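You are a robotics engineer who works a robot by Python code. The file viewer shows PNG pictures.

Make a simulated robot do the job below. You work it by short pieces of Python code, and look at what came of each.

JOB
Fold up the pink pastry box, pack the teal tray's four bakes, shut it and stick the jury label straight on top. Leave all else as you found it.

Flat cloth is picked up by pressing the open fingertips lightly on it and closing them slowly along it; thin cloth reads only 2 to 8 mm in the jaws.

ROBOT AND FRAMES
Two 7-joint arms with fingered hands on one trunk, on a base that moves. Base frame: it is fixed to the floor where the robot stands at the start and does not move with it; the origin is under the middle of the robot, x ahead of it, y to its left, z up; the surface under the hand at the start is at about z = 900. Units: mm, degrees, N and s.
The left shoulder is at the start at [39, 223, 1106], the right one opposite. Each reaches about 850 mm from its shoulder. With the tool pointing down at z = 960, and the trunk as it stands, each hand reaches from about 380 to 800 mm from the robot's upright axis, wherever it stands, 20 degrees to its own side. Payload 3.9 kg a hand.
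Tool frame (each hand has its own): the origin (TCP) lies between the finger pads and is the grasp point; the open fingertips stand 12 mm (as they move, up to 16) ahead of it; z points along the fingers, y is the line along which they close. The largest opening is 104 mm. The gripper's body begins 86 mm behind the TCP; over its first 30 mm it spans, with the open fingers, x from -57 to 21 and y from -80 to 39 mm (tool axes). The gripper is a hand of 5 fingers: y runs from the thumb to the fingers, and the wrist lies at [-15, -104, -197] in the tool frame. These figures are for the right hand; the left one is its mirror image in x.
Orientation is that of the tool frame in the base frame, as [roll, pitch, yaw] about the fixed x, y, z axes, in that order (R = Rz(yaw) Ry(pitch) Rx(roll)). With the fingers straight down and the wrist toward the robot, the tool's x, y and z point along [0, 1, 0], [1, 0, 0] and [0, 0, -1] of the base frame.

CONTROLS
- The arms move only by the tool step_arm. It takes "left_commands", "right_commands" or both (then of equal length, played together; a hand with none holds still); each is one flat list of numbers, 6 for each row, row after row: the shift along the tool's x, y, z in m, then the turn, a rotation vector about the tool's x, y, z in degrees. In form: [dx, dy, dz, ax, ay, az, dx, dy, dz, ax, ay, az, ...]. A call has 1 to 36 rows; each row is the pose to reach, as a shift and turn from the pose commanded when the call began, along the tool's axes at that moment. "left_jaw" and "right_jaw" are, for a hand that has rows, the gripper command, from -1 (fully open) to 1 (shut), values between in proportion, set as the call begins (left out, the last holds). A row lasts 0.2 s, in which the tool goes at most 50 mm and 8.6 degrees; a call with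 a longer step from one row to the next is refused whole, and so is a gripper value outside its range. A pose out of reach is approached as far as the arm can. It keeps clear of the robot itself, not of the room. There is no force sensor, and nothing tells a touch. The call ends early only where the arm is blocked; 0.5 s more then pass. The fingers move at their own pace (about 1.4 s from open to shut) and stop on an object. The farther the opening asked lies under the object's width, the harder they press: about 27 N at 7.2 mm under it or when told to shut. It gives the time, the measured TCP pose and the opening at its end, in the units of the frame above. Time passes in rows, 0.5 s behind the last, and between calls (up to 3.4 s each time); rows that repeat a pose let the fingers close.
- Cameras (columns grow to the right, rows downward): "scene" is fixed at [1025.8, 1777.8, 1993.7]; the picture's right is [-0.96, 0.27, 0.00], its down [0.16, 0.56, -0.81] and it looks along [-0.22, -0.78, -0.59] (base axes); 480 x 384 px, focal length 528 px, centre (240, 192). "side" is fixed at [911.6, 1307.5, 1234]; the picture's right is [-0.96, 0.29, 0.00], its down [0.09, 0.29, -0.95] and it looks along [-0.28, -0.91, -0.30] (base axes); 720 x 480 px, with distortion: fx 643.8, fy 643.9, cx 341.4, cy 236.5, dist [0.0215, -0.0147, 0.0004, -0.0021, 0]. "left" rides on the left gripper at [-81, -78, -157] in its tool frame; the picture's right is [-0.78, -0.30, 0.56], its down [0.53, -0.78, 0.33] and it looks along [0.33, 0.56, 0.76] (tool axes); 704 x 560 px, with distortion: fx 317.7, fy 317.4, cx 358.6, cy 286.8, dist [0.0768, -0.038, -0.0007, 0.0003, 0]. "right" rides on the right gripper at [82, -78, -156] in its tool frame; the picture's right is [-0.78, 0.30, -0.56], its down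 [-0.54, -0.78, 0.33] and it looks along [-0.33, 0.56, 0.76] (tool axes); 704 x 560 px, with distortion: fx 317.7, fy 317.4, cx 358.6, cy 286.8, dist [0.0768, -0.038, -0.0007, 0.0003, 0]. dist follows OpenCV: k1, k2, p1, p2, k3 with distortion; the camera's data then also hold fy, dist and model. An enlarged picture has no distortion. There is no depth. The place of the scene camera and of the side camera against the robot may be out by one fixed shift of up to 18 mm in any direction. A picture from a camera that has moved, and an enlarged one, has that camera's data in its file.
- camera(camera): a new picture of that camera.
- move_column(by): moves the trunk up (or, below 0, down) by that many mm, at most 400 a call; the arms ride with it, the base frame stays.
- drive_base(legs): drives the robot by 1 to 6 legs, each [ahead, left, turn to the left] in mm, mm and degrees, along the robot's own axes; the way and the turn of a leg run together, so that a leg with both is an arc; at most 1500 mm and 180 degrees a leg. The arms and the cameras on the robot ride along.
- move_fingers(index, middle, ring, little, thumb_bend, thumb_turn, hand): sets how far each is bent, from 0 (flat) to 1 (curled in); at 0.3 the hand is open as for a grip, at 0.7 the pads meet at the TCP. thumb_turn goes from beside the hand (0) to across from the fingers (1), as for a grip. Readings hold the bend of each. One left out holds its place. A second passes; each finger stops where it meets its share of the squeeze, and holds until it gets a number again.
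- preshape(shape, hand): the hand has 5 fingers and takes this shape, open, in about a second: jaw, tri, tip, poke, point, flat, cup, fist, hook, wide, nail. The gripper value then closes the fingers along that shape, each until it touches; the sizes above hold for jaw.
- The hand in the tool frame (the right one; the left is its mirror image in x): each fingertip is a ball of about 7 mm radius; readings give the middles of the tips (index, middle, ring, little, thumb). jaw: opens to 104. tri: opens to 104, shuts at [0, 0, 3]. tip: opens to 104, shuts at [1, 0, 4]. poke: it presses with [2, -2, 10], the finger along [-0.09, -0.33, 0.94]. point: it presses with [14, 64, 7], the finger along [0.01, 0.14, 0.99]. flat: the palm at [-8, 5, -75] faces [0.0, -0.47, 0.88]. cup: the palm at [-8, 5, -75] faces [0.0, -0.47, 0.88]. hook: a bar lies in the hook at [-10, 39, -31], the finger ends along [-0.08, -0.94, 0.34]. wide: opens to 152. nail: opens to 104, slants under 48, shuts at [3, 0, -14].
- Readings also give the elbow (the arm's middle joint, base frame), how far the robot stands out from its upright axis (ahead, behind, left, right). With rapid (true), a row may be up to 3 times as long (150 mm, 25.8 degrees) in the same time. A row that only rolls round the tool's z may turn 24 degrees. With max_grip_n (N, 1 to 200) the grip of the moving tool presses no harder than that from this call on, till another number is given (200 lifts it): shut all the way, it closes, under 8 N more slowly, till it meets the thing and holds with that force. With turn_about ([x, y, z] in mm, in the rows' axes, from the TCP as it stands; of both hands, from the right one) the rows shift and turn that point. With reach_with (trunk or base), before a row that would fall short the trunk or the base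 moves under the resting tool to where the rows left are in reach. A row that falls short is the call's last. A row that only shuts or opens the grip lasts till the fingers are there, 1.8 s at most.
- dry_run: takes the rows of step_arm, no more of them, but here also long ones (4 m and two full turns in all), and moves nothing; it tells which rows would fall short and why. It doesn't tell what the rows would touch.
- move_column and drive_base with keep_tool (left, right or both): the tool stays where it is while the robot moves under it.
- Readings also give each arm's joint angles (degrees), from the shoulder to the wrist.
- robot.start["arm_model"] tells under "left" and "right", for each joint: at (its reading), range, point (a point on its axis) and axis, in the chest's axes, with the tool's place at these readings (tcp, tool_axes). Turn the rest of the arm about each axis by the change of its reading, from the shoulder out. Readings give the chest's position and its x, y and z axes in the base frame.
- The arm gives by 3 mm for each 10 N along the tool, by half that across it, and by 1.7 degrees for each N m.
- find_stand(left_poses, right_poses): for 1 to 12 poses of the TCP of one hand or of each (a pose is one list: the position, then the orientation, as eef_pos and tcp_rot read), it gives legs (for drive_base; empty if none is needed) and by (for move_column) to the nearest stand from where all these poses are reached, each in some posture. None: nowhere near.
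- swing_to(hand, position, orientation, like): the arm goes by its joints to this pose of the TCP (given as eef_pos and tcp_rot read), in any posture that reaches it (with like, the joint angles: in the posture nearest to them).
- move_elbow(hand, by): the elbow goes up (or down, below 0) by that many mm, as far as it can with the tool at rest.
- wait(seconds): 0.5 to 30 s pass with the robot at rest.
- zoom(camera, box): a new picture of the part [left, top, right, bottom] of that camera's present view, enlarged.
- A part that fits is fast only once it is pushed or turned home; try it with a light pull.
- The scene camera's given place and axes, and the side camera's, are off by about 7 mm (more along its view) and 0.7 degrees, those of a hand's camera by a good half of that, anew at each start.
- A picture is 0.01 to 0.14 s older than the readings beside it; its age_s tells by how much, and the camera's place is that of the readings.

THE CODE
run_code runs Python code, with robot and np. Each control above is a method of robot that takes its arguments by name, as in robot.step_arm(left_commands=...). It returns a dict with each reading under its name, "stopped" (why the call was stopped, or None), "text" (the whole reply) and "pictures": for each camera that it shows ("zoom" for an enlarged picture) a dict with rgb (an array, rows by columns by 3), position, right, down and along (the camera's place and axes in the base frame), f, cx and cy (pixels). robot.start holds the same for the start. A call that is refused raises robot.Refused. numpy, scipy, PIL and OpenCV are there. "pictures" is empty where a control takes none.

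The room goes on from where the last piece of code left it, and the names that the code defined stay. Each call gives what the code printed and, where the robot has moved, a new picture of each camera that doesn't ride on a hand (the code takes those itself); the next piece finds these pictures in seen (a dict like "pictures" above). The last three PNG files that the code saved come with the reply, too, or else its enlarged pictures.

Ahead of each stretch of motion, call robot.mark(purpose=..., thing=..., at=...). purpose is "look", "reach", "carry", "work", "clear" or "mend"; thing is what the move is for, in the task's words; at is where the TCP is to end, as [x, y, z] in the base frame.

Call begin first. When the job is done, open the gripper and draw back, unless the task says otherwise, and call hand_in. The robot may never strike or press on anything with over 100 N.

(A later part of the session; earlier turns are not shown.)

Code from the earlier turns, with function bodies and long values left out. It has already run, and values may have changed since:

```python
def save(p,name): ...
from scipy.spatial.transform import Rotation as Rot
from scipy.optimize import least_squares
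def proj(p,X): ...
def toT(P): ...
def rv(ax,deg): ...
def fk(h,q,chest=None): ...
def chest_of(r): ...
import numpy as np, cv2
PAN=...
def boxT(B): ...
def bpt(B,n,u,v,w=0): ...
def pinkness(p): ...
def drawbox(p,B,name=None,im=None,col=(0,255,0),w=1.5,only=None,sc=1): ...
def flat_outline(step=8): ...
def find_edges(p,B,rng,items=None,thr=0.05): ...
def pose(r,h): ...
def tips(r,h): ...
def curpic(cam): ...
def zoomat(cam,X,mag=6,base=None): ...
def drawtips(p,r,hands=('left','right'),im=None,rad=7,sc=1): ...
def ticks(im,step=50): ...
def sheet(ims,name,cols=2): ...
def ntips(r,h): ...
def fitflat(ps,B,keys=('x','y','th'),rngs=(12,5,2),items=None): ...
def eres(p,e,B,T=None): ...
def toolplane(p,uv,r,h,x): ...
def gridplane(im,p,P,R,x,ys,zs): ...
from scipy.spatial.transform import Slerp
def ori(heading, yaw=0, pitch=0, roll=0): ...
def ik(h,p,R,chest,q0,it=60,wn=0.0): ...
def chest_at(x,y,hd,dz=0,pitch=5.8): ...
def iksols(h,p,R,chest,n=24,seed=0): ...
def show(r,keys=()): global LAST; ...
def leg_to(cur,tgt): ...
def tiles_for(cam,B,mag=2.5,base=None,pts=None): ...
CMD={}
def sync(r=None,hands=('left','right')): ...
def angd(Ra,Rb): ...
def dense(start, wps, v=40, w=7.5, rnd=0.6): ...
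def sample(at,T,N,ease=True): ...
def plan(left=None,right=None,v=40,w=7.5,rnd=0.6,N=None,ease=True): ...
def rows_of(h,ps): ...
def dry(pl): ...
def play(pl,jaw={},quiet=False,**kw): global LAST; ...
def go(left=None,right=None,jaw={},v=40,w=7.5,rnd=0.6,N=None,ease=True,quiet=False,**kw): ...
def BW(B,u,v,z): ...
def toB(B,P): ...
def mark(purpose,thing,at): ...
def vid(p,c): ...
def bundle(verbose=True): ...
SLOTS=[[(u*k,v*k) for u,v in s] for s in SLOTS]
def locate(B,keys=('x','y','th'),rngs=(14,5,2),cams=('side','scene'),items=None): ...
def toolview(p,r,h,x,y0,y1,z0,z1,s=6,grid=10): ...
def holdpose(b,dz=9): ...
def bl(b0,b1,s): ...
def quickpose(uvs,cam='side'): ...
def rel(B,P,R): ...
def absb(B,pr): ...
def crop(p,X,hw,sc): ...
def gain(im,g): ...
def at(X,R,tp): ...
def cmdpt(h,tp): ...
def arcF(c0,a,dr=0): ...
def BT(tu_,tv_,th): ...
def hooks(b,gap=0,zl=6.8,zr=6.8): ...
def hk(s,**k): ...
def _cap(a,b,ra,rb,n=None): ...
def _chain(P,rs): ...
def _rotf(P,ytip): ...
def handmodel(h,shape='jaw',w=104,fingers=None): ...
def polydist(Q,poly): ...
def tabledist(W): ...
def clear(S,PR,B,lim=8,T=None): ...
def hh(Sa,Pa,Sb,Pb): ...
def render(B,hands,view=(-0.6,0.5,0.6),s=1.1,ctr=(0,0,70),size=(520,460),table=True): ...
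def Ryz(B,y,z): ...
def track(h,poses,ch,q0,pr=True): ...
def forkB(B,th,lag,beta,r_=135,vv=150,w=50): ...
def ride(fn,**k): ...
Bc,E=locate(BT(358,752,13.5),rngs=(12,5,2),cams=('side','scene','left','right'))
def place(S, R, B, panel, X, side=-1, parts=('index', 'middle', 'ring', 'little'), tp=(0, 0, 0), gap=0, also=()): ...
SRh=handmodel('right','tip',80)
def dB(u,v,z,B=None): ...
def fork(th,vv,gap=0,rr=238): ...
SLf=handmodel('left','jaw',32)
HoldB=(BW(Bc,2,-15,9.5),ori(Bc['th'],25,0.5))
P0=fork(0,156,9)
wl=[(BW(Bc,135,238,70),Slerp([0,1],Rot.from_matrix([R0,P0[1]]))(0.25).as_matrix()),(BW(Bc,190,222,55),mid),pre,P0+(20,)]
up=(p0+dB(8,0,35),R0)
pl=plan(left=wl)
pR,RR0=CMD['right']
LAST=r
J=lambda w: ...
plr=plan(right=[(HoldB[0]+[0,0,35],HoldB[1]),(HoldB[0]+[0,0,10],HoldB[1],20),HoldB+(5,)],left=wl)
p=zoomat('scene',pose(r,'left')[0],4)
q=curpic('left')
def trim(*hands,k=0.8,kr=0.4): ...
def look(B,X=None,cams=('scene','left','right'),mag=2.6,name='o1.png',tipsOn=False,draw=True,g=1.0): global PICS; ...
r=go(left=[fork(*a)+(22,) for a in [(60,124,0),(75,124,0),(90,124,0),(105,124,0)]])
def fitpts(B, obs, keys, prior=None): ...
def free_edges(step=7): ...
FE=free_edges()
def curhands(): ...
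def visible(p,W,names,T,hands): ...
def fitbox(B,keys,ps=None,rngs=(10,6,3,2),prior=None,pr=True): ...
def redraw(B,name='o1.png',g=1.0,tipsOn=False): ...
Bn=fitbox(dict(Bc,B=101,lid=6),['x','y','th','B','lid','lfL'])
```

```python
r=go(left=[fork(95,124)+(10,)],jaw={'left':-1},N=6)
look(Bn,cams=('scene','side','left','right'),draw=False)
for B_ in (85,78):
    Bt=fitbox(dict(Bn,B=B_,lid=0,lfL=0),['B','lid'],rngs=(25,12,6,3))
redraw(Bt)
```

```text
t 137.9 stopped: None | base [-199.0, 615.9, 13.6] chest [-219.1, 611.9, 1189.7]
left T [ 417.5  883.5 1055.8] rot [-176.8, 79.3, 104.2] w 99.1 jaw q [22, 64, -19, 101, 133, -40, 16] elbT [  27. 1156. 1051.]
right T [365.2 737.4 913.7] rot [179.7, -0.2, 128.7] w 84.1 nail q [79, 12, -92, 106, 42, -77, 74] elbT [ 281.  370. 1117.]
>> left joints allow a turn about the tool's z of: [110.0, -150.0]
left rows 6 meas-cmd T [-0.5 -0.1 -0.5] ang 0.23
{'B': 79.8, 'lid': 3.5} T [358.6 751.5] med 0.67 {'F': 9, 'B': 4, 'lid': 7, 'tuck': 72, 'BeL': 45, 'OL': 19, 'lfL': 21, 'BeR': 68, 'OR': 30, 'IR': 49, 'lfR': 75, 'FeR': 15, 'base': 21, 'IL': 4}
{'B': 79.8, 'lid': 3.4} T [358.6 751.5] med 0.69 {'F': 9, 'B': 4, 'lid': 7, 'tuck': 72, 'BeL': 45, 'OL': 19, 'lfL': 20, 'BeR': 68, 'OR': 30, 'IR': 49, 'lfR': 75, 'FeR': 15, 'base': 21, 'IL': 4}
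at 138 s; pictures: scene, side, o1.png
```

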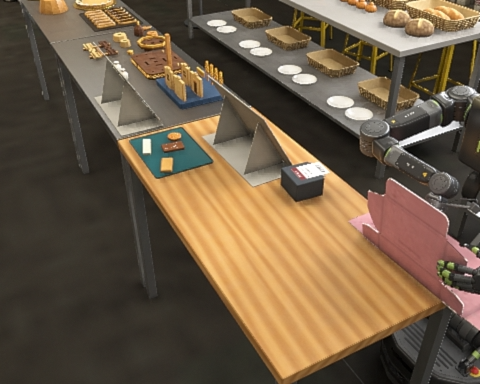

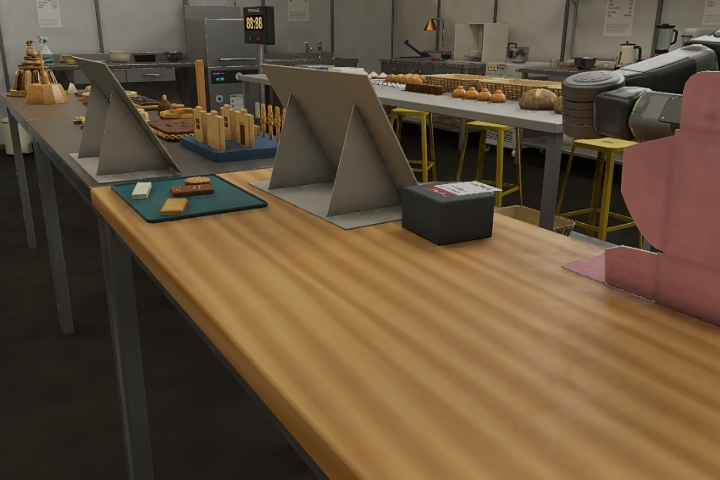

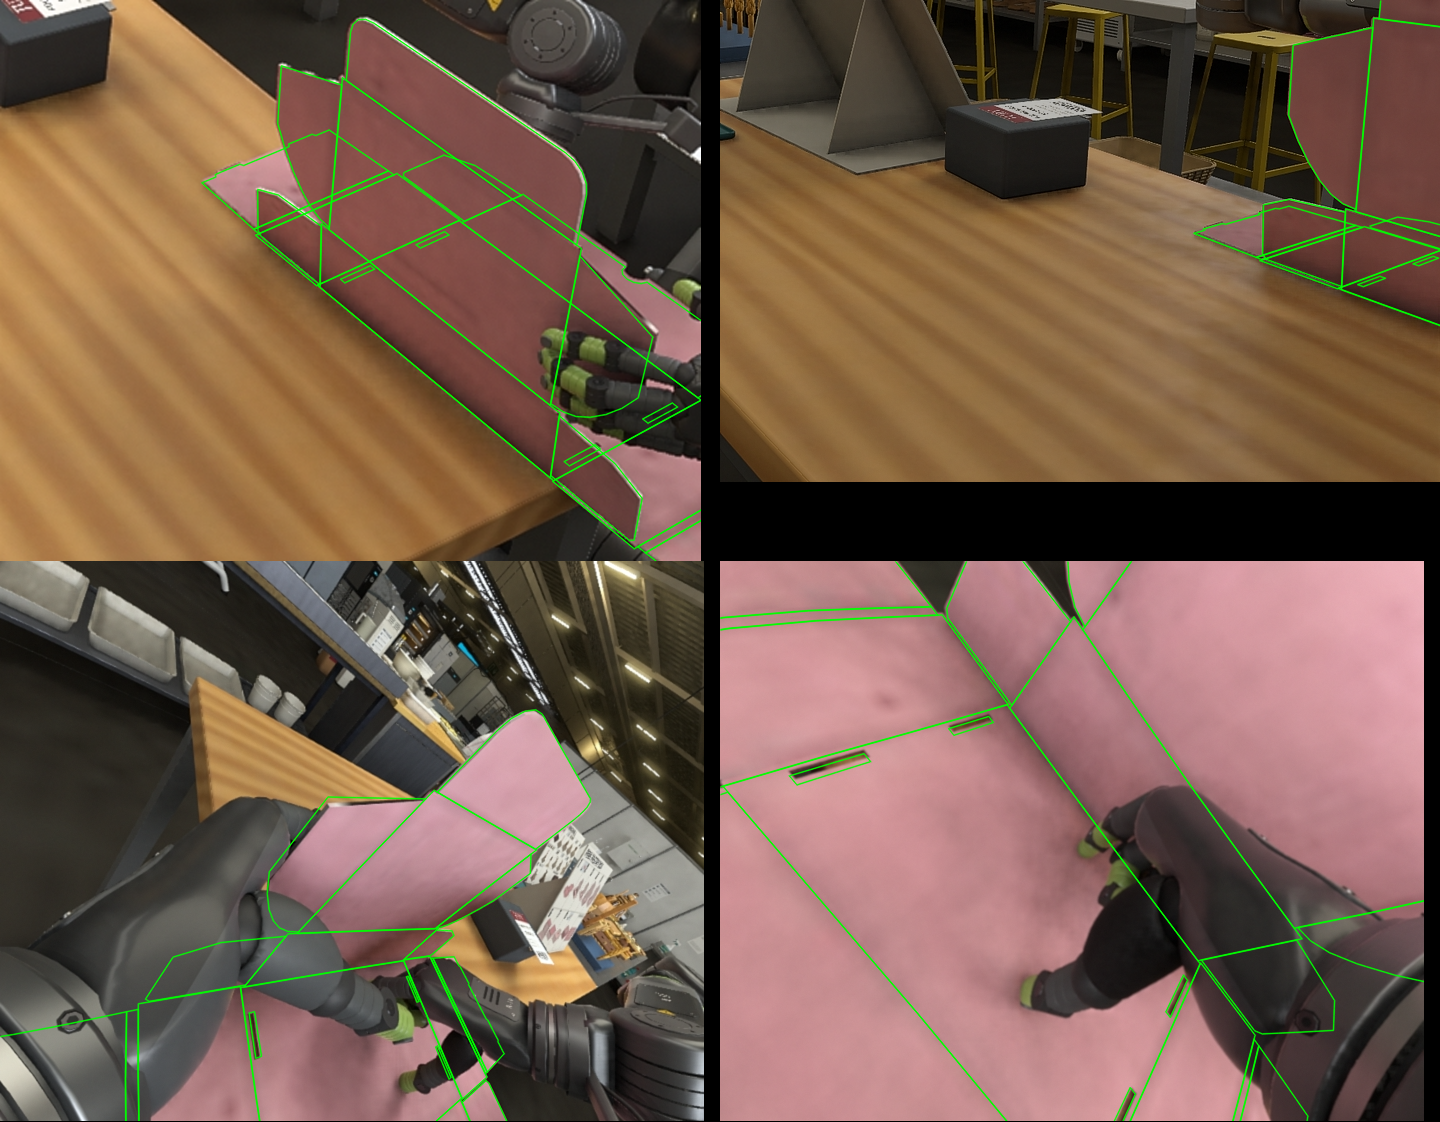

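```python
Bn=Bt
print(clear(handmodel('left','jaw',99),pose(LAST,'left'),Bn,15))
T=boxT(Bn); print((tips(LAST,'left')-T['lid'][1])@T['lid'][0])
p=zoomat('scene',tips(LAST,'left')[1],6); save(p,'z1.png')
```

```text
{'index/lid': 11.1, 'middle/lid': 14.4, 'index/lfL': -7.8, 'middle/lfL': 8.6, 'ring/lfL': 4.2, 'little/lfL': 1.9}
[[242.9 121.3 -23.8]
 [225.9 123.5 -22.1]
 [211.1 130.  -24.9]
 [198.8 152.4 -25.4]
 [223.9 132.7  96. ]]
at 138 s; pictures: z1.png
```

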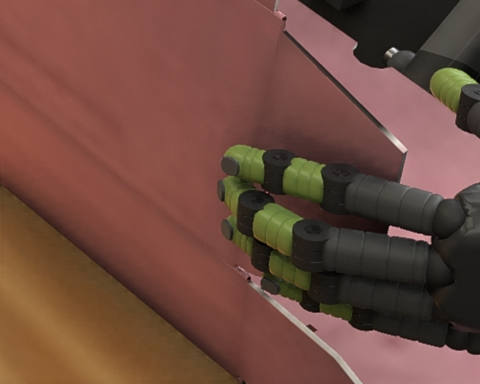

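```python
r=go(left=[fork(82,128)+(14,),fork(70,134)+(14,)])
look(Bn,cams=('scene','side','left','right'),draw=False)
for B_ in (76,66):
    Bt=fitbox(dict(Bn,B=B_,lid=0,lfL=0),['B','lid'],rngs=(25,12,6,3))
redraw(Bt); print(clear(handmodel('left','jaw',103),pose(LAST,'left'),Bt,15))
```

```text
t 139.7 stopped: None | base [-199.0, 615.9, 13.6] chest [-218.8, 611.9, 1189.7]
left T [ 480.7  891.5 1049.4] rot [-96.7, 69.8, -176.5] w 96.7 jaw q [40, 57, -32, 84, 128, -50, 37] elbT [  89. 1134. 1050.]
right T [365.4 737.5 913.7] rot [179.7, -0.2, 128.7] w 84.1 nail q [79, 12, -92, 106, 42, -77, 74] elbT [ 281.  370. 1117.]
>> left joints allow a turn about the tool's z of: [100.0, -100.0]
left rows 6 meas-cmd T [ 1.3 -2.3 -0. ] ang 0.26
{'B': 57.8, 'lid': 20.9} T [358.6 751.5] med 1.21 {'F': 18, 'tuck': 7, 'BeL': 34, 'OL': 17, 'lfL': 3, 'BeR': 77, 'OR': 30, 'IR': 53, 'lfR': 4, 'base': 27, 'B': 3, 'IL': 4}
{'B': 58.2, 'lid': 1.7} T [358.6 751.5] med 1.24 {'F': 18, 'lid': 6, 'tuck': 45, 'BeL': 34, 'OL': 17, 'lfL': 25, 'FeR': 14, 'BeR': 77, 'OR': 37, 'IR': 67, 'lfR': 63, 'base': 29, 'B': 3, 'IL': 4}
{'index/lfL': -3.0, 'middle/lfL': 14.6, 'ring/lfL': 10.6, 'little/lfL': 8.7}
at 141 s; pictures: scene, side, o1.png
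```

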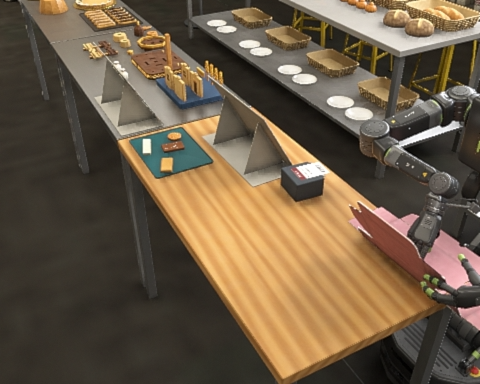

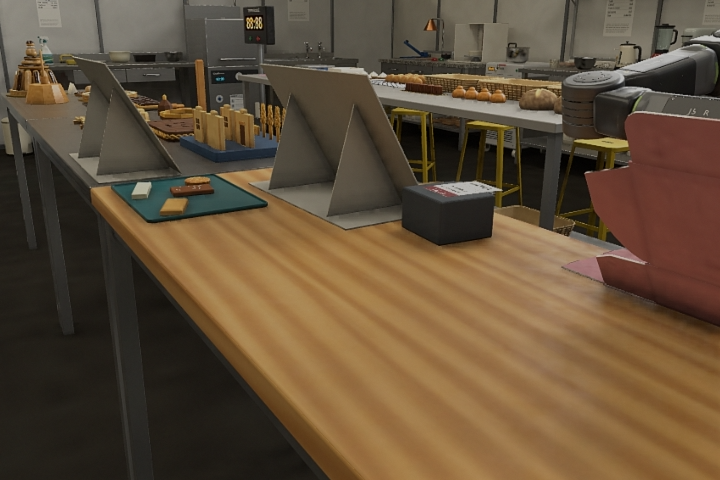

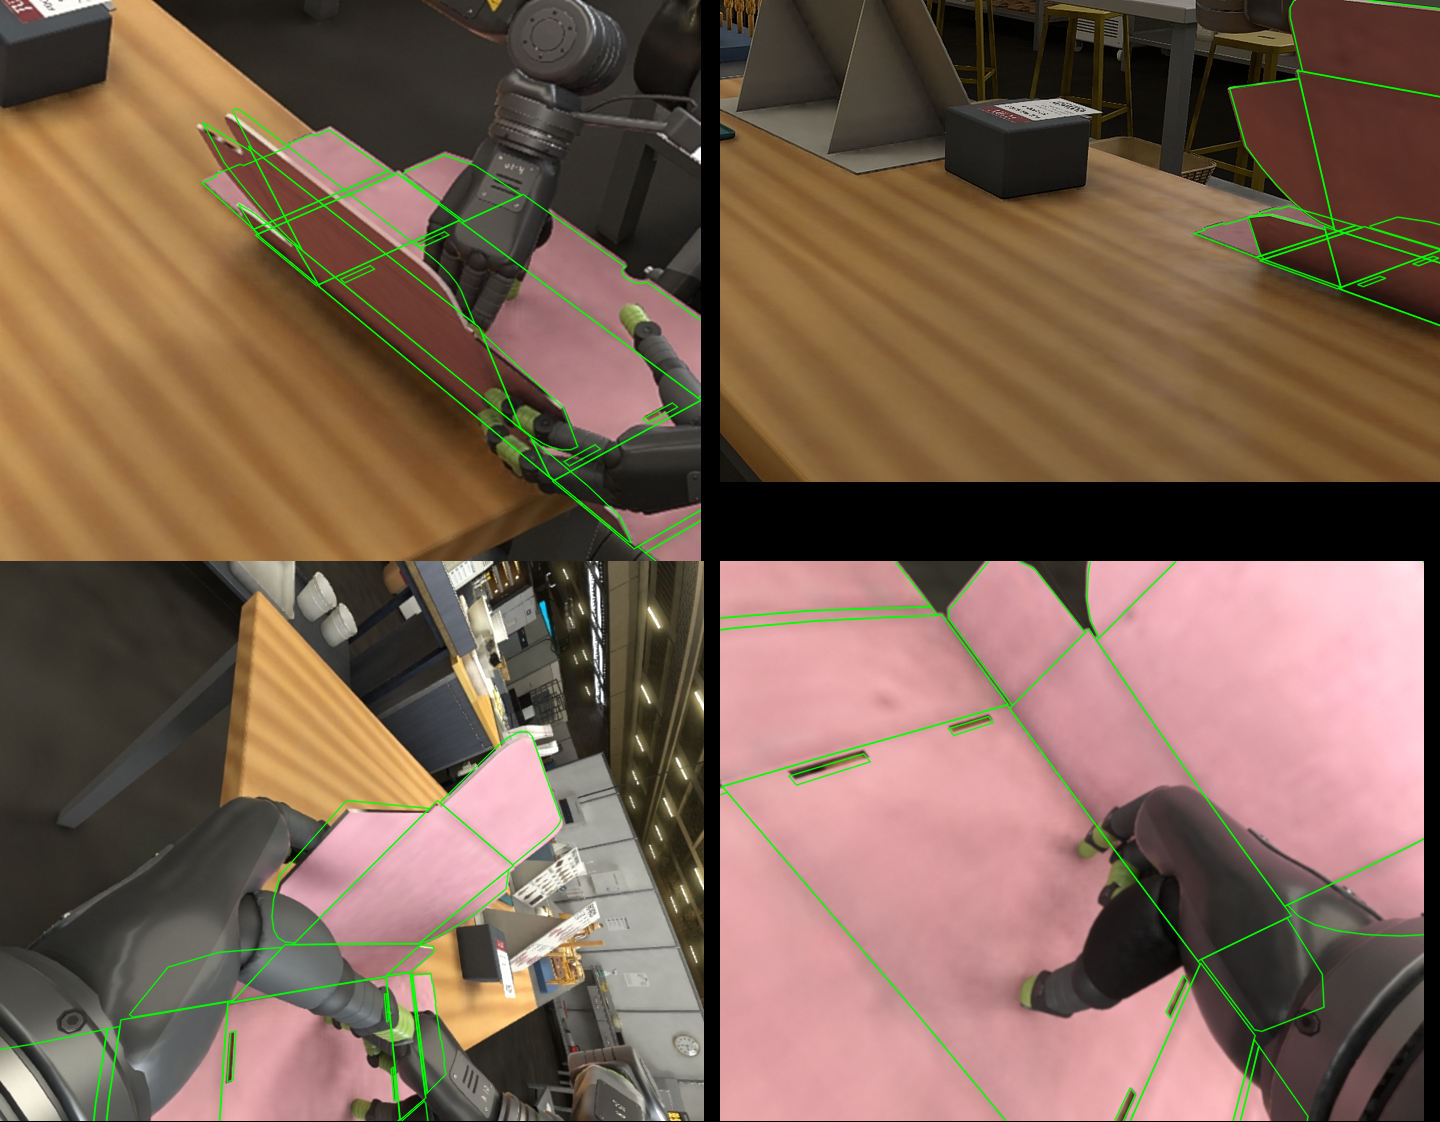

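```python
Bn=fitbox(dict(Bn,B=58,lid=0.5,lfL=5),['x','y','th','B','lid','lfL'],rngs=(8,4,2))
Bc=dict(Bn,B=0,lid=0,lfL=0)
def fork2(th,vv,lag,beta,gam,lid=5,gap=0,rr=238,S=None):
    t2=np.radians(th+lid+lag); b=np.radians(beta)
    e2=np.array([np.cos(t2),0,np.sin(t2)]); n2=np.array([-np.sin(t2),0,np.cos(t2)])
    R=Ryz(Bc,-n2,np.array([0,-np.cos(b),0])+e2*np.sin(b))@rv([1,0,0],gam)
    return place(S or SLf,R,dict(Bc,B=th,lid=lid,lfL=2),'lfL',(rr,vv),tp=(-6,23,5),gap=gap,also=('lid',))
HoldR=(BW(Bc,10,-238,9.5),ori(Bc['th'],30,0.5))
fk2=[(65,128,0,-3,3,3),(80,126,-3,-8,4,4),(100,126,-8,-12,8,6),(120,128,-10,-12,16,7),(140,132,-10,-10,25,8),(155,135,-8,-5,30,8)]
for a in fk2:
    P=fork2(*a); b=dict(Bc,B=a[0],lid=a[5],lfL=2); print(a,toB(Bc,P[0]),P[1][:,2],clear(SLf,P,b),{k:v for k,v in clear(SRh,HoldR,b).items() if 'table' not in k},hh(SLf,P,SRh,HoldR))
ch=chest_of(LAST); track('left',[fork2(*a) for a in fk2],ch,LAST['left_joint angles']); track('right',[HoldR],ch,LAST['right_joint angles'])
dry(plan(left=[fork2(*a) for a in fk2]))
P=fork2(*fk2[-1]); b=dict(Bc,B=155,lid=8); print(toT(bpt(b,'tuck',374,0)))
sheet([render(b,[(SLf,P),(SRh,HoldR)],view=v,ctr=(-30,30,60),s=0.75) for v in ((-0.7,0.1,0.3),(0.5,0.8,0.5))],'o1.png')
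```

```text
{'x': 179.4, 'y': 812.2, 'th': 15.2, 'B': 57.1, 'lid': 3.1, 'lfL': 3.8} T [357.5 751.1] med 0.78 {'F': 18, 'lid': 6, 'tuck': 46, 'BeL': 35, 'OL': 17, 'lfL': 32, 'FeR': 14, 'BeR': 78, 'OR': 37, 'IR': 67, 'lfR': 60, 'base': 30, 'B': 3, 'IL': 4}
(65, 128, 0, -3, 3, 3) [129.  134.9 146.3] [ 0.2 -1.  -0. ] {'index/lfL': 2.5, 'middle/lfL': 2.8, 'ring/lfL': 2.7, 'little/lfL': -0.0} {'index/OR': 4.1, 'index/TR': -2.2, 'index/IR': -6.5, 'thumb/IR': -6.5} (344.4, 'thumb', 'index')
(80, 126, -3, -8, 4, 4) [ 90.3 133.8 155.8] [ 0.2 -1.  -0.1] {'index/lfL': 4.2, 'middle/lfL': 3.6, 'ring/lfL': 2.7, 'little/lfL': -0.0} {'index/OR': 4.1, 'index/TR': -2.2, 'index/IR': -6.5, 'thumb/IR': -6.5} (338.1, 'thumb', 'palm')
(100, 126, -8, -12, 8, 6) [ 35.2 135.7 152.3] [ 0.1 -1.  -0.2] {'index/lfL': 5.4, 'middle/lfL': 3.7, 'ring/lfL': 1.2, 'little/lfL': -0.0} {'index/OR': 4.1, 'index/TR': -2.2, 'index/IR': -6.5, 'thumb/IR': -6.5} (329.0, 'thumb', 'cam')
(120, 128, -10, -12, 16, 7) [-14.3 140.6 129. ] [ 0.1 -0.9 -0.3] {'index/lfL': 5.3, 'middle/lfL': 3.2, 'ring/lfL': 0.0, 'little/lfL': 2.3, 'thumb/lfL': 7.8} {'index/OR': 4.1, 'index/TR': -2.2, 'index/IR': -6.5, 'thumb/IR': -6.5} (320.4, 'index', 'cam')
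(140, 132, -10, -10, 25, 8) [-51.6 147.6  89.7] [ 0.1 -0.9 -0.4] {'index/lfL': 5.2, 'middle/lfL': 3.5, 'ring/lfL': 0.0, 'little/lfL': 4.1, 'thumb/lfL': 3.4} {'index/OR': 4.1, 'index/TR': -2.2, 'index/IR': -6.5, 'thumb/IR': -6.5} (318.5, 'index', 'cam')
(155, 135, -8, -5, 30, 8) [-68.  151.8  52.4] [ 0.1 -0.9 -0.5] {'index/lfL': 4.2, 'middle/lfL': 3.1, 'ring/lfL': 0.0, 'little/lfL': 5.4, 'thumb/lfL': 3.7} {'index/BeR': 7.0, 'index/OR': 4.1, 'index/TR': -2.2, 'index/IR': -6.5, 'thumb/IR': -6.5} (326.8, 'index', 'cam')
[39, 57, -33, 85, 128, -49, 40] err 0.0 margin 36 elb [  87. 1137. 1052.] wr [ 385. 1090. 1077.]
[30, 62, -26, 94, 131, -44, 26] err 0.0 margin 33 elb [  53. 1151. 1054.] wr [ 348. 1089. 1083.]
[12, 63, -11, 103, 138, -43, 4] err 0.0 margin 26 elb [   5. 1158. 1044.] wr [ 300. 1093. 1070.]
[0, 56, 2, 103, 141, -55, -20] err 0.0 margin 23 elb [ -25. 1139. 1007.] wr [ 275. 1106. 1035.]
[-2, 49, 6, 99, 140, -70, -43] err 0.0 margin 24 elb [ -36. 1116.  976.] wr [ 267. 1118.  997.]
[0, 44, 5, 93, 138, -83, -61] err 0.0 margin 26 elb [ -27. 1096.  955.] wr [ 275. 1123.  962.]
[81, 54, -94, 122, 51, -55, 48] err 0.0 margin 22 elb [ 174.  170. 1148.] wr [ 295.  444. 1106.]
DRY every row is in reach
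left fingertips at the last pose, as now bent (base frame): [[96.0, 915.0, 988.0], [116.0, 917.0, 991.0], [129.0, 925.0, 987.0], [140.0, 948.0, 987.0], [44.0, 959.0, 906.0]]
[158.9 743.5 997.3]
at 141 s; pictures: scene, side, o1.png
```

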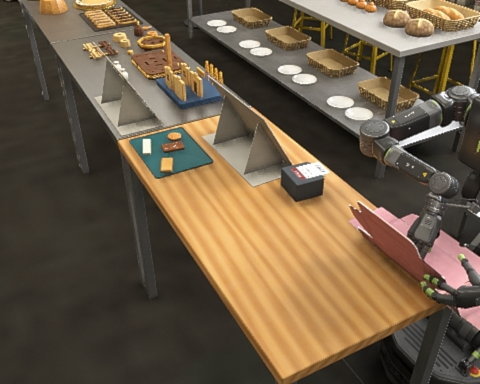

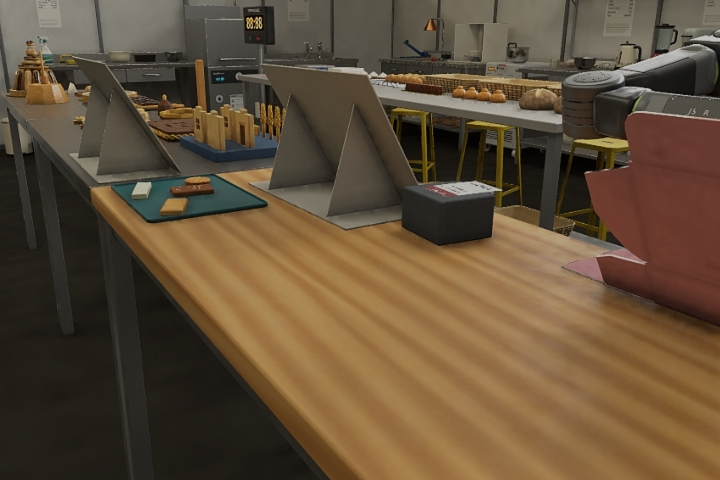

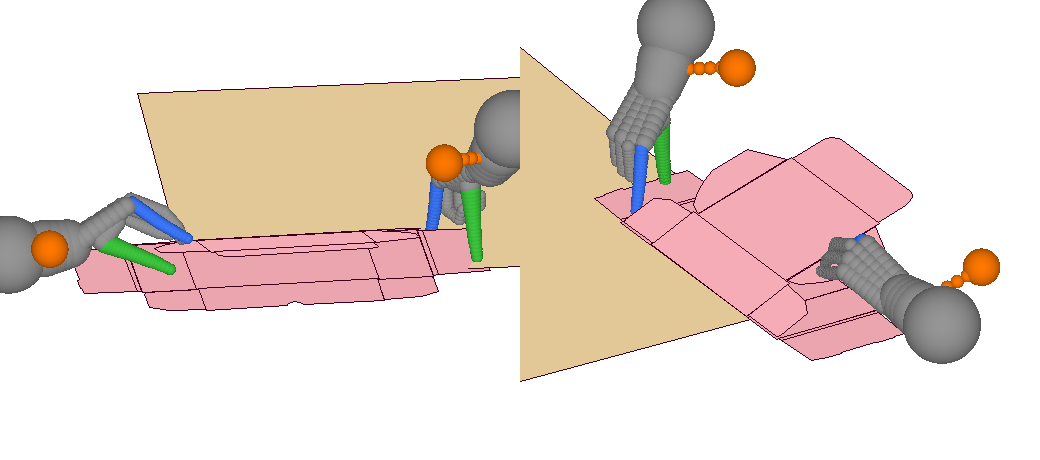

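```python
mark('reach','right side panel of the box',HoldR[0])
p0,R0=CMD['right']
r=go(right=[(p0+[0,0,24],R0,24),(HoldR[0]+[0,0,26],HoldR[1]),(HoldR[0]+[0,0,10],HoldR[1],16),HoldR+(5,)],rnd=0.4,quiet=True)
mark('work','back wall of the box',fork2(*fk2[4])[0])
r=go(left=[fork2(*a)+(22,) for a in fk2[:5]],jaw={'left':J(32)})
look(Bn,cams=('scene','side','left','right'),draw=False)
Bt=fitbox(dict(Bn,B=138,lid=8,lfL=2),['x','y','th','B','lid','lfL'],rngs=(16,10,6,3),prior=dict(x=3,y=3,th=2)); redraw(Bt)
```

```text
right rows 12 meas-cmd T [0.5 0.8 4.1] ang 0.5
t 146.1 stopped: None | base [-198.9, 615.9, 13.6] chest [-219.4, 608.7, 1189.0]
left T [299.9 895.1 992.2] rot [123.6, 41.0, 28.7] w 26.2 jaw q [-3, 49, 6, 100, 140, -69, -42] elbT [ -36. 1115.  978.]
right T [376.7 514.5 912.6] rot [179.8, 0.1, 135.2] w 83.2 nail q [80, 54, -93, 122, 51, -56, 47] elbT [ 173.  172. 1146.]
>> left joints allow a turn about the tool's z of: [120.0, -210.0]
left rows 12 meas-cmd T [-0.4 -1.5  2.5] ang 0.47
{'x': 176.7, 'y': 807.5, 'th': 14.3, 'B': 125.4, 'lid': 22.7, 'lfL': -686.8} T [353.8 747.1] med 1.21 {'B': 2, 'tuck': 7, 'lfL': 2, 'BeR': 23, 'IR': 35, 'lfR': 6, 'FeL': 2, 'OL': 2, 'FeR': 3}
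at 147 s; pictures: scene, side, o1.png
```

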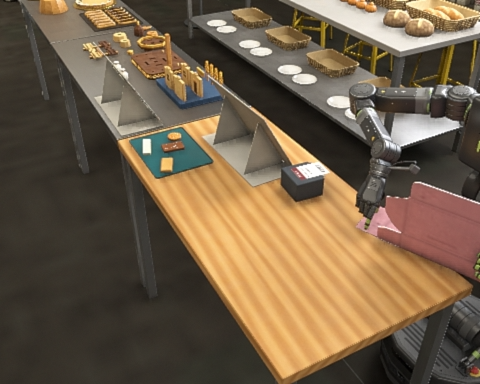

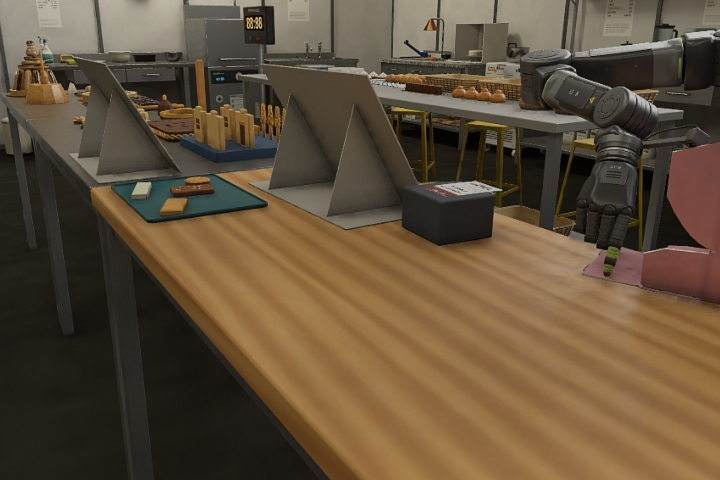

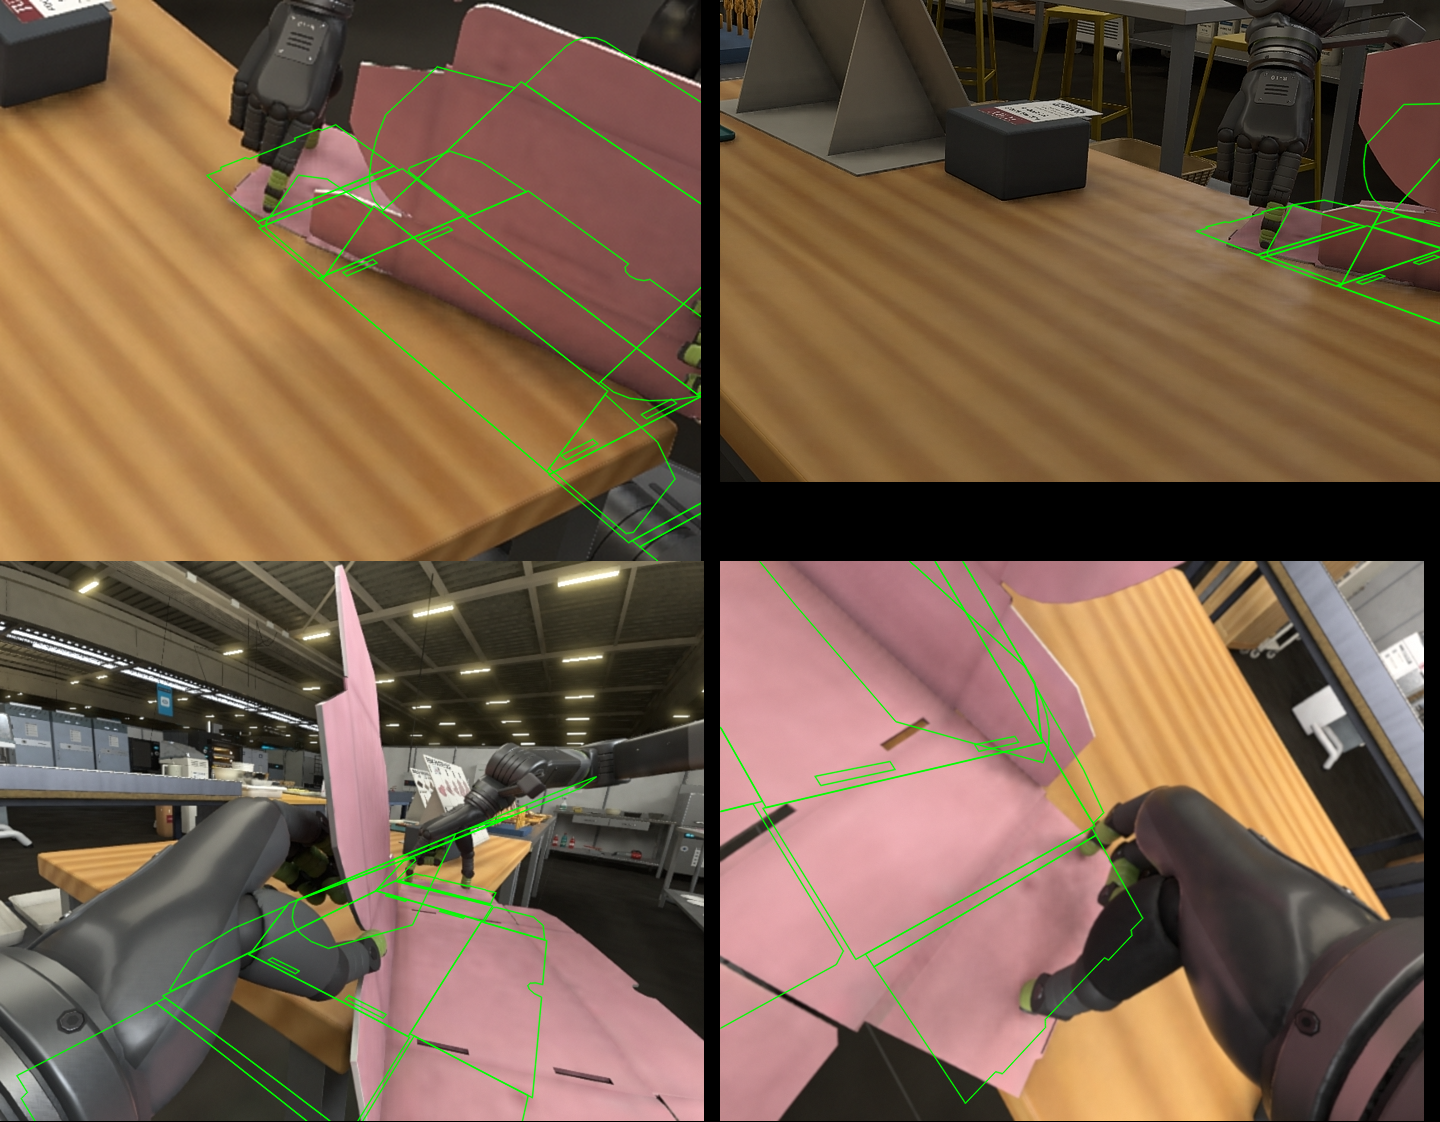

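```python
c=BW(Bc,-88,-15,0); Bg=dict(Bc,x=c[0],y=c[1],th=Bc['th']+22,B=95,lid=4,lfL=2)
S_,D_,L_,R_=PICS['scene'],PICS['side'],PICS['left'],PICS['right']
obs=[(R_,'base',(42,-116.4,1.5),(905-720,735-561)),(R_,'IR',(-73.3,-273.3,1.5),(1019-720,1096-561)),(R_,'OR',(-80.4,-196.4,1.5),(860-720,1030-561)),
(S_,'IR',(73.3,-273.3,1.5),(231,198)),(S_,'lfR',(277.8,-175.1),(359,64)),(S_,'lfR',(300.4,-111.5),(443,71)),(D_,'IR',(73.3,-273.3,1.5),(1229-720,246)),
(L_,'base',(42,116.4,1.5),(443,1048-561)),(L_,'base',(-42,116.4,1.5),(583,1076-561)),(L_,'lfL',(277.8,175.1),(320,703-561)),(S_,'BeR',(134.3,-194.4),(316,190))]
Bt=fitpts(Bg,obs,['x','y','th','B','lid','lfL','ry','rx'],prior=dict(ry=5,rx=5,lfL=5))
Bt=fitbox(Bt,['x','y','th','B','lid','lfL','ry','rx','z'],rngs=(6,4,2),prior=dict(z=1,ry=3,rx=3)); redraw(Bt)
print(toB(Bt,tips(LAST,'right'))[[0,4]],(tips(LAST,'left')-boxT(Bt)['lfL'][1])@boxT(Bt)['lfL'][0])
print(clear(handmodel('left','jaw',28),pose(LAST,'left'),Bt,10))
sheet([render(Bt,[(SLf,pose(LAST,'left')),(SRh,pose(LAST,'right'))],view=v,ctr=(0,0,60),s=0.75) for v in ((0,0,1),(-0.7,0.3,0.5))],'o2.png')
```

```text
{'x': 88.8, 'y': 774.6, 'th': 37.0, 'B': 85.1, 'lid': -3.4, 'lfL': -22.3, 'ry': -1.3, 'rx': 0.1} res [ 1.9 -0.8 -0.3  1.7 -1.   1.6 -0.1  2.2  2.7  2.9  2.4  3.1 -2.5 -3.3  0.  -6.  -0.1 -3.1  0.5 -2.6  3.9  2.3]
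{'x': 88.9, 'y': 775.3, 'th': 37.0, 'B': 80.8, 'lid': 3.7, 'lfL': -18.0, 'ry': -1.0, 'rx': 0.2, 'z': 899.7} T [261.  735.4] med 0.66 {'lid': 1, 'tuck': 25, 'BeR': 66, 'OR': 44, 'IR': 97, 'lfR': 36, 'B': 2, 'F': 21, 'FeL': 2, 'BeL': 10, 'OL': 2, 'lfL': 16, 'FeR': 35, 'base': 29}
[[  64.1 -241.8    9.2]
 [ -35.3 -255.3    9.1]] [[194.6 111.3 -18.6]
 [170.8 125.7 -19.7]
 [172.9 122.2 -41.5]
 [167.4 136.  -55. ]
 [176.7 133.2  -0.8]]
{'index/lid': 1.3, 'thumb/BeL': -4.4, 'index/lfL': 0.6, 'thumb/lfL': 4.6}
at 147 s; pictures: o1.png, o2.png
```

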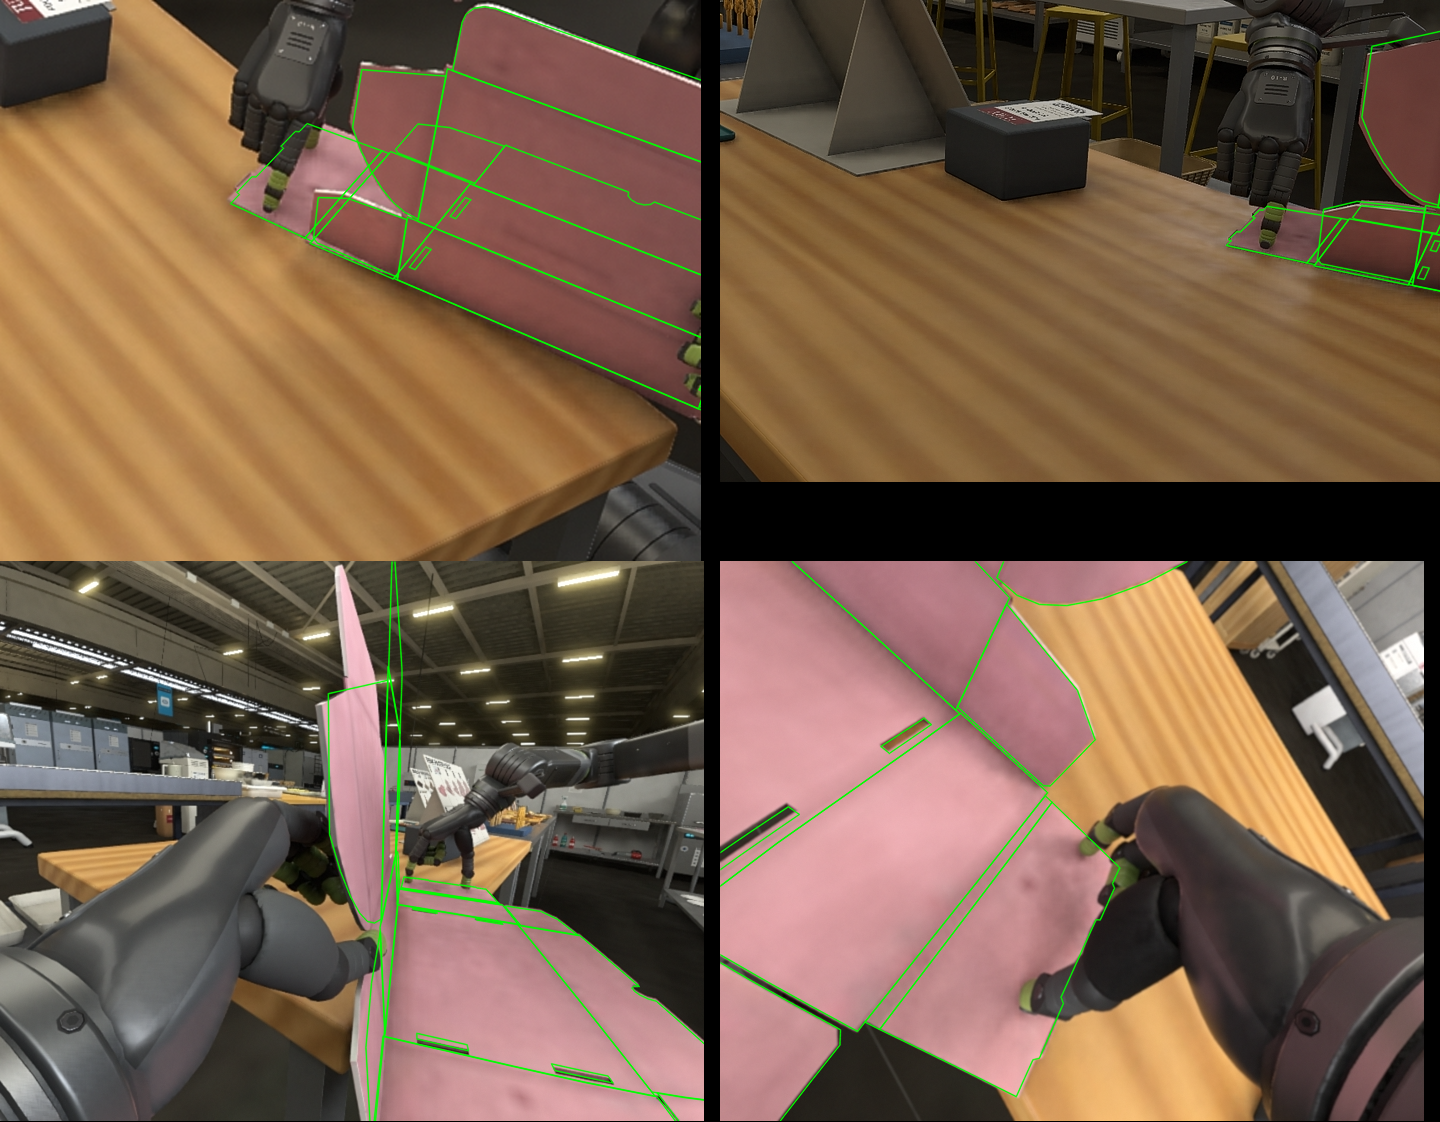

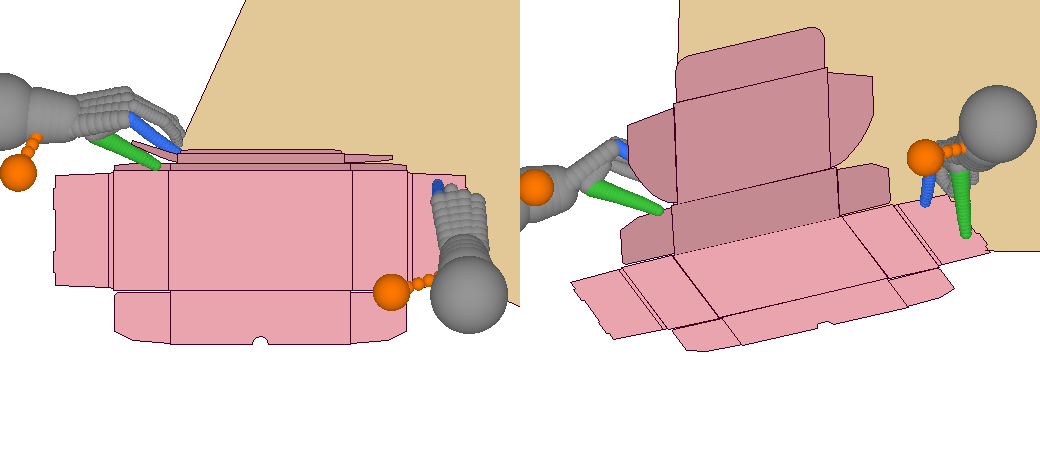

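```python
Bs=dict(Bt,rx=0,ry=0,z=900.,lfL=0,lid=0); piv=BW(Bs,14,-248,0)
def spun(B,piv,a,**k):
    c=piv+rv([0,0,1],a)@(BW(B,0,0,0)-piv); return dict(B,x=c[0],y=c[1],th=B['th']+a,**k)
def forkG(b,vv,lag,beta,gam,rr,side=-1,gap=0):
    t2=np.radians(b['B']+b.get('lid',0)+lag); bb=np.radians(beta)
    e2=np.array([np.cos(t2),0,np.sin(t2)]); n2=np.array([-np.sin(t2),0,np.cos(t2)])
    R=Ryz(b,-n2,np.array([0,-np.cos(bb),0])+e2*np.sin(bb))@rv([1,0,0],gam)
    if side<0: return place(SLf,R,b,'lfL',(rr,vv),tp=(-6,23,5),gap=gap,also=('lid',))
    return place(SLf,R,b,'lfL',(rr,vv),side=1,parts=('thumb',),tp=(0,-23,5),gap=gap,also=('lid',))
pR,RR0=CMD['right']
def rightspun(a): return (piv+rv([0,0,1],a)@(pR-piv),rv([0,0,1],a)@RR0)
stt=[(0,70,dict(vv=120,lag=45,beta=-8,gam=12,rr=208)),(0,57,dict(vv=122,lag=30,beta=-5,gam=4,rr=218)),(-2,47,dict(vv=124,lag=15,beta=0,gam=0,rr=222,side=1)),(-12,42,dict(vv=124,lag=12,beta=5,gam=0,rr=222,side=1)),(-22,42,dict(vv=124,lag=12,beta=12,gam=0,rr=222,side=1)),(-30,42,dict(vv=124,lag=12,beta=20,gam=0,rr=222,side=1))]
LP=[];RP=[]
for a,Bb,k in stt:
    b=spun(Bs,piv,a,B=Bb); P=forkG(b,**k); LP.append(P); RP.append(rightspun(a)); print(a,Bb,toT(BW(b,0,0,0)),toT(P[0]),clear(SLf,P,b))
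pl=plan(left=[p+(15,) for p in LP[:3]],ease=False)
for i,P in enumerate(pl['left']): print(toT(P[0]).round(),{k:v for k,v in clear(SLf,P,dict(Bs,B=np.interp(i+1,[0,len(pl['left'])],[82,47]),lfL=np.interp(i+1,[0,len(pl['left'])/2],[-18,0]))).items()})
track('left',LP,ch,LAST['left_joint angles']); track('right',RP[-1:],ch,LAST['right_joint angles']);
```

```text
Traceback (most recent call last):
  File "code66", line 15, in <module>
    b=spun(Bs,piv,a,B=Bb); P=forkG(b,**k); LP.append(P); RP.append(rightspun(a)); print(a,Bb,toT(BW(b,0,0,0)),toT(P[0]),clear(SLf,P,b))
TypeError: spun() got multiple values for argument 'B'
at 147 s; pictures: none, as the robot has not moved
```

```python
def spun(B0_,piv,a,**k):
    c=piv+rv([0,0,1],a)@(BW(B0_,0,0,0)-piv); return dict(B0_,x=c[0],y=c[1],th=B0_['th']+a,**k)
LP=[];RP=[]
for a,Bb,k in stt:
    b=spun(Bs,piv,a,B=Bb); P=forkG(b,**k); LP.append(P); RP.append(rightspun(a)); print(a,Bb,toT(BW(b,0,0,0)),toT(P[0]),clear(SLf,P,b))
pl=plan(left=[p+(15,) for p in LP[:3]],ease=False)
for i,P in enumerate(pl['left']): print(toT(P[0]).round(),{k:v for k,v in clear(SLf,P,dict(Bs,B=np.interp(i+1,[0,len(pl['left'])],[82,47]),lfL=np.interp(i+1,[0,len(pl['left'])/2],[-18,0]))).items()})
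track('left',LP,ch,LAST['left_joint angles']); track('right',RP[-1:],ch,LAST['right_joint angles']);
```

```text
0 70 [261.  735.4 900. ] [ 312.1  901.1 1006.1] {'index/lid': 2.1, 'index/lfL': 0.0}
0 57 [261.  735.4 900. ] [ 336.1  910.3 1008.5] {'index/lid': 3.7, 'index/lfL': -0.0}
-2 47 [268.8 739.3 900. ] [ 396.3  930.1 1001.7] {'thumb/lid': 6.3, 'thumb/lfL': 0.0}
-12 42 [309.4 754.3 900. ] [475.1 921.5 990.6] {'thumb/lid': 6.5, 'thumb/lfL': -0.0}
-22 42 [352. 762. 900.] [543.5 897.8 990.5] {'thumb/lid': 6.9, 'thumb/lfL': 0.0}
-30 42 [386.7 762.8 900. ] [594.2 870.5 990.6] {'thumb/lid': 7.5, 'thumb/lfL': -0.0}
[302. 897. 993.] {'index/lid': 1.4, 'thumb/BeL': -1.5, 'index/lfL': 0.9, 'thumb/lfL': 5.3}
[305. 898. 996.] {'index/lid': 1.2, 'thumb/BeL': 3.8, 'index/lfL': 0.5, 'thumb/lfL': 5.2}
[307. 899. 999.] {'index/lid': 0.6, 'index/lfL': -0.3, 'thumb/lfL': 6.5}
[ 309.  900. 1002.] {'index/lid': -0.1, 'index/lfL': -2.0}
[ 311.  901. 1005.] {'index/lid': -0.5, 'index/lfL': -4.1}
[ 315.  902. 1006.] {'index/lid': 0.5, 'index/lfL': -3.4}
[ 321.  905. 1007.] {'index/lid': 2.4, 'index/lfL': -0.4}
[ 327.  907. 1008.] {'index/lid': 4.2, 'index/lfL': 1.4}
[ 333.  909. 1008.] {'index/lid': 5.8, 'index/lfL': 2.9}
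[ 343.  913. 1008.] {'index/lfL': 7.5}
[ 356.  917. 1006.] {'thumb/lfL': 5.1}
[ 370.  921. 1005.] {'thumb/lid': 4.5, 'thumb/lfL': -0.5}
[ 383.  926. 1003.] {'thumb/lid': -0.0, 'thumb/lfL': -5.6}
[ 396.  930. 1002.] {'thumb/lid': -3.0, 'thumb/lfL': -10.0}
[-27, 46, 18, 120, 138, -31, -24] err 0.0 margin 24 elb [-133. 1105.  984.] wr [ 168. 1072.  994.]
[-34, 62, 16, 124, 146, -11, 1] err 0.0 margin 18 elb [-114. 1157. 1056.] wr [ 170. 1060. 1016.]
[-12, 80, -9, 115, 157, -7, 25] err 0.0 margin 7 elb [ -36. 1189. 1127.] wr [ 230. 1076. 1037.]
[36, 68, -48, 93, 143, -26, 45] err 0.0 margin 21 elb [  46. 1167. 1086.] wr [ 333. 1091. 1026.]
[47, 52, -49, 70, 142, -41, 41] err 0.0 margin 22 elb [ 121. 1116. 1046.] wr [ 419. 1083. 1007.]
[54, 37, -48, 48, 144, -53, 36] err 0.0 margin 20 elb [ 182. 1055. 1036.] wr [ 481. 1064.  986.]
[77, 46, -90, 126, 38, -80, 82] err 0.0 margin 18 elb [ 201.  200. 1127.] wr [ 270.  494. 1106.]
at 147 s; pictures: none, as the robot has not moved
```

```python
stt=[(0,70,dict(vv=120,lag=42,beta=-14,gam=18,rr=208)),(0,57,dict(vv=122,lag=28,beta=-18,gam=14,rr=218)),(-2,47,dict(vv=128,lag=15,beta=-15,gam=8,rr=220,side=1)),(-12,42,dict(vv=126,lag=12,beta=-3,gam=4,rr=222,side=1)),(-22,42,dict(vv=124,lag=12,beta=10,gam=0,rr=222,side=1)),(-30,42,dict(vv=124,lag=12,beta=20,gam=0,rr=222,side=1))]
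LP=[];RP=[]
for a,Bb,k in stt:
    b=spun(Bs,piv,a,B=Bb); P=forkG(b,**k); LP.append(P); RP.append(rightspun(a)); print(a,Bb,toT(P[0]),clear(SLf,P,b))
track('left',LP,ch,LAST['left_joint angles'])
def joint_plan(Ls,Rs,v=18,w=7.5):
    # both hands through paired waypoints in step
    out={'left':[],'right':[]}; cur=dict(CMD)
    for l,rr in zip(Ls,Rs):
        tg={'left':l,'right':rr}; n=max(1,int(np.ceil(max(max(np.linalg.norm(tg[h][0]-cur[h][0])/v,angd(tg[h][1],cur[h][1])/w) for h in tg))))
        for h in tg:
            sl=Slerp([0,1],Rot.from_matrix([cur[h][1],tg[h][1]]))
            out[h]+=[(cur[h][0]+(tg[h][0]-cur[h][0])*i/n,sl(i/n).as_matrix()) for i in range(1,n+1)]; cur[h]=tg[h][:2]
    return out
pl=joint_plan(LP[:4],RP[:4]); d=dry(pl)
if 'short' not in d['text']:
    mark('mend','pink pastry box',LP[-1][0]); r=play(pl)
    Bg=spun(Bs,piv,-12,B=42); look(Bg,cams=('scene','side','left','right'))
```

```text
0 70 [ 310.8  903.2 1009. ] {'index/lid': 2.0, 'index/lfL': -0.0}
0 57 [ 335.2  915.  1012.4] {'index/lid': 3.3, 'index/lfL': 0.0, 'middle/lfL': 7.8}
-2 47 [ 394.2  930.  1001.6] {'thumb/lfL': 0.0}
-12 42 [475.  921.9 991.5] {'thumb/lfL': 0.0}
-22 42 [543.7 897.9 990.5] {'thumb/lid': 6.8, 'thumb/lfL': 0.0}
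-30 42 [594.2 870.5 990.6] {'thumb/lid': 7.5, 'thumb/lfL': -0.0}
[-31, 57, 21, 122, 135, -28, -13] err 0.0 margin 22 elb [-120. 1144. 1034.] wr [ 177. 1081. 1030.]
[-45, 78, 29, 120, 140, -20, 15] err 0.0 margin 21 elb [ -74. 1188. 1134.] wr [ 205. 1088. 1069.]
[-61, 95, 41, 108, 159, -22, 25] err 7.4 margin 5 elb [   3. 1192. 1195.] wr [ 268. 1101. 1080.]
[-61, 106, 42, 102, 159, -22, 42] err 68.3 margin 5 elb [  58. 1178. 1223.] wr [ 322. 1085. 1108.]
[-61, 115, 43, 99, 159, -15, 54] err 120.4 margin 5 elb [ 101. 1158. 1245.] wr [ 358. 1047. 1129.]
[-61, 123, 44, 97, 159, -10, 65] err 166.7 margin 5 elb [ 134. 1136. 1262.] wr [ 384. 1009. 1146.]
DRY every row is in reach
left fingertips at the last pose, as now bent (base frame): [[287.0, 1011.0, 975.0], [268.0, 1004.0, 970.0], [263.0, 1006.0, 953.0], [247.0, 1014.0, 942.0], [244.0, 996.0, 1002.0]]
right fingertips at the last pose, as now bent (base frame): [[293.0, 612.0, 905.0], [253.0, 576.0, 955.0], [259.0, 561.0, 964.0], [264.0, 551.0, 970.0], [210.0, 558.0, 904.0]]
t 151.4 stopped: None | base [-199.0, 615.9, 13.6] chest [-219.1, 608.8, 1189.7]
left T [475.6 919.6 991.6] rot [-90.1, 53.8, -159.8] w 32.2 jaw q [31, 60, -30, 87, 122, -45, 54] elbT [  58. 1147. 1047.]
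right T [378.3 513.8 913.7] rot [179.9, 0.2, 123.4] w 83.0 nail q [78, 51, -91, 124, 45, -65, 62] elbT [ 180.  177. 1138.]
>> left joints allow a turn about the tool's z of: [120.0, -100.0]
>> right joints allow a turn about the tool's z of: [110.0, -220.0]
left rows 19 meas-cmd T [ 0.5 -2.3  0.1] ang 0.25
right rows 19 meas-cmd T [2.  0.5 4.2] ang 0.5
at 151 s; pictures: scene, side, o1.png
```

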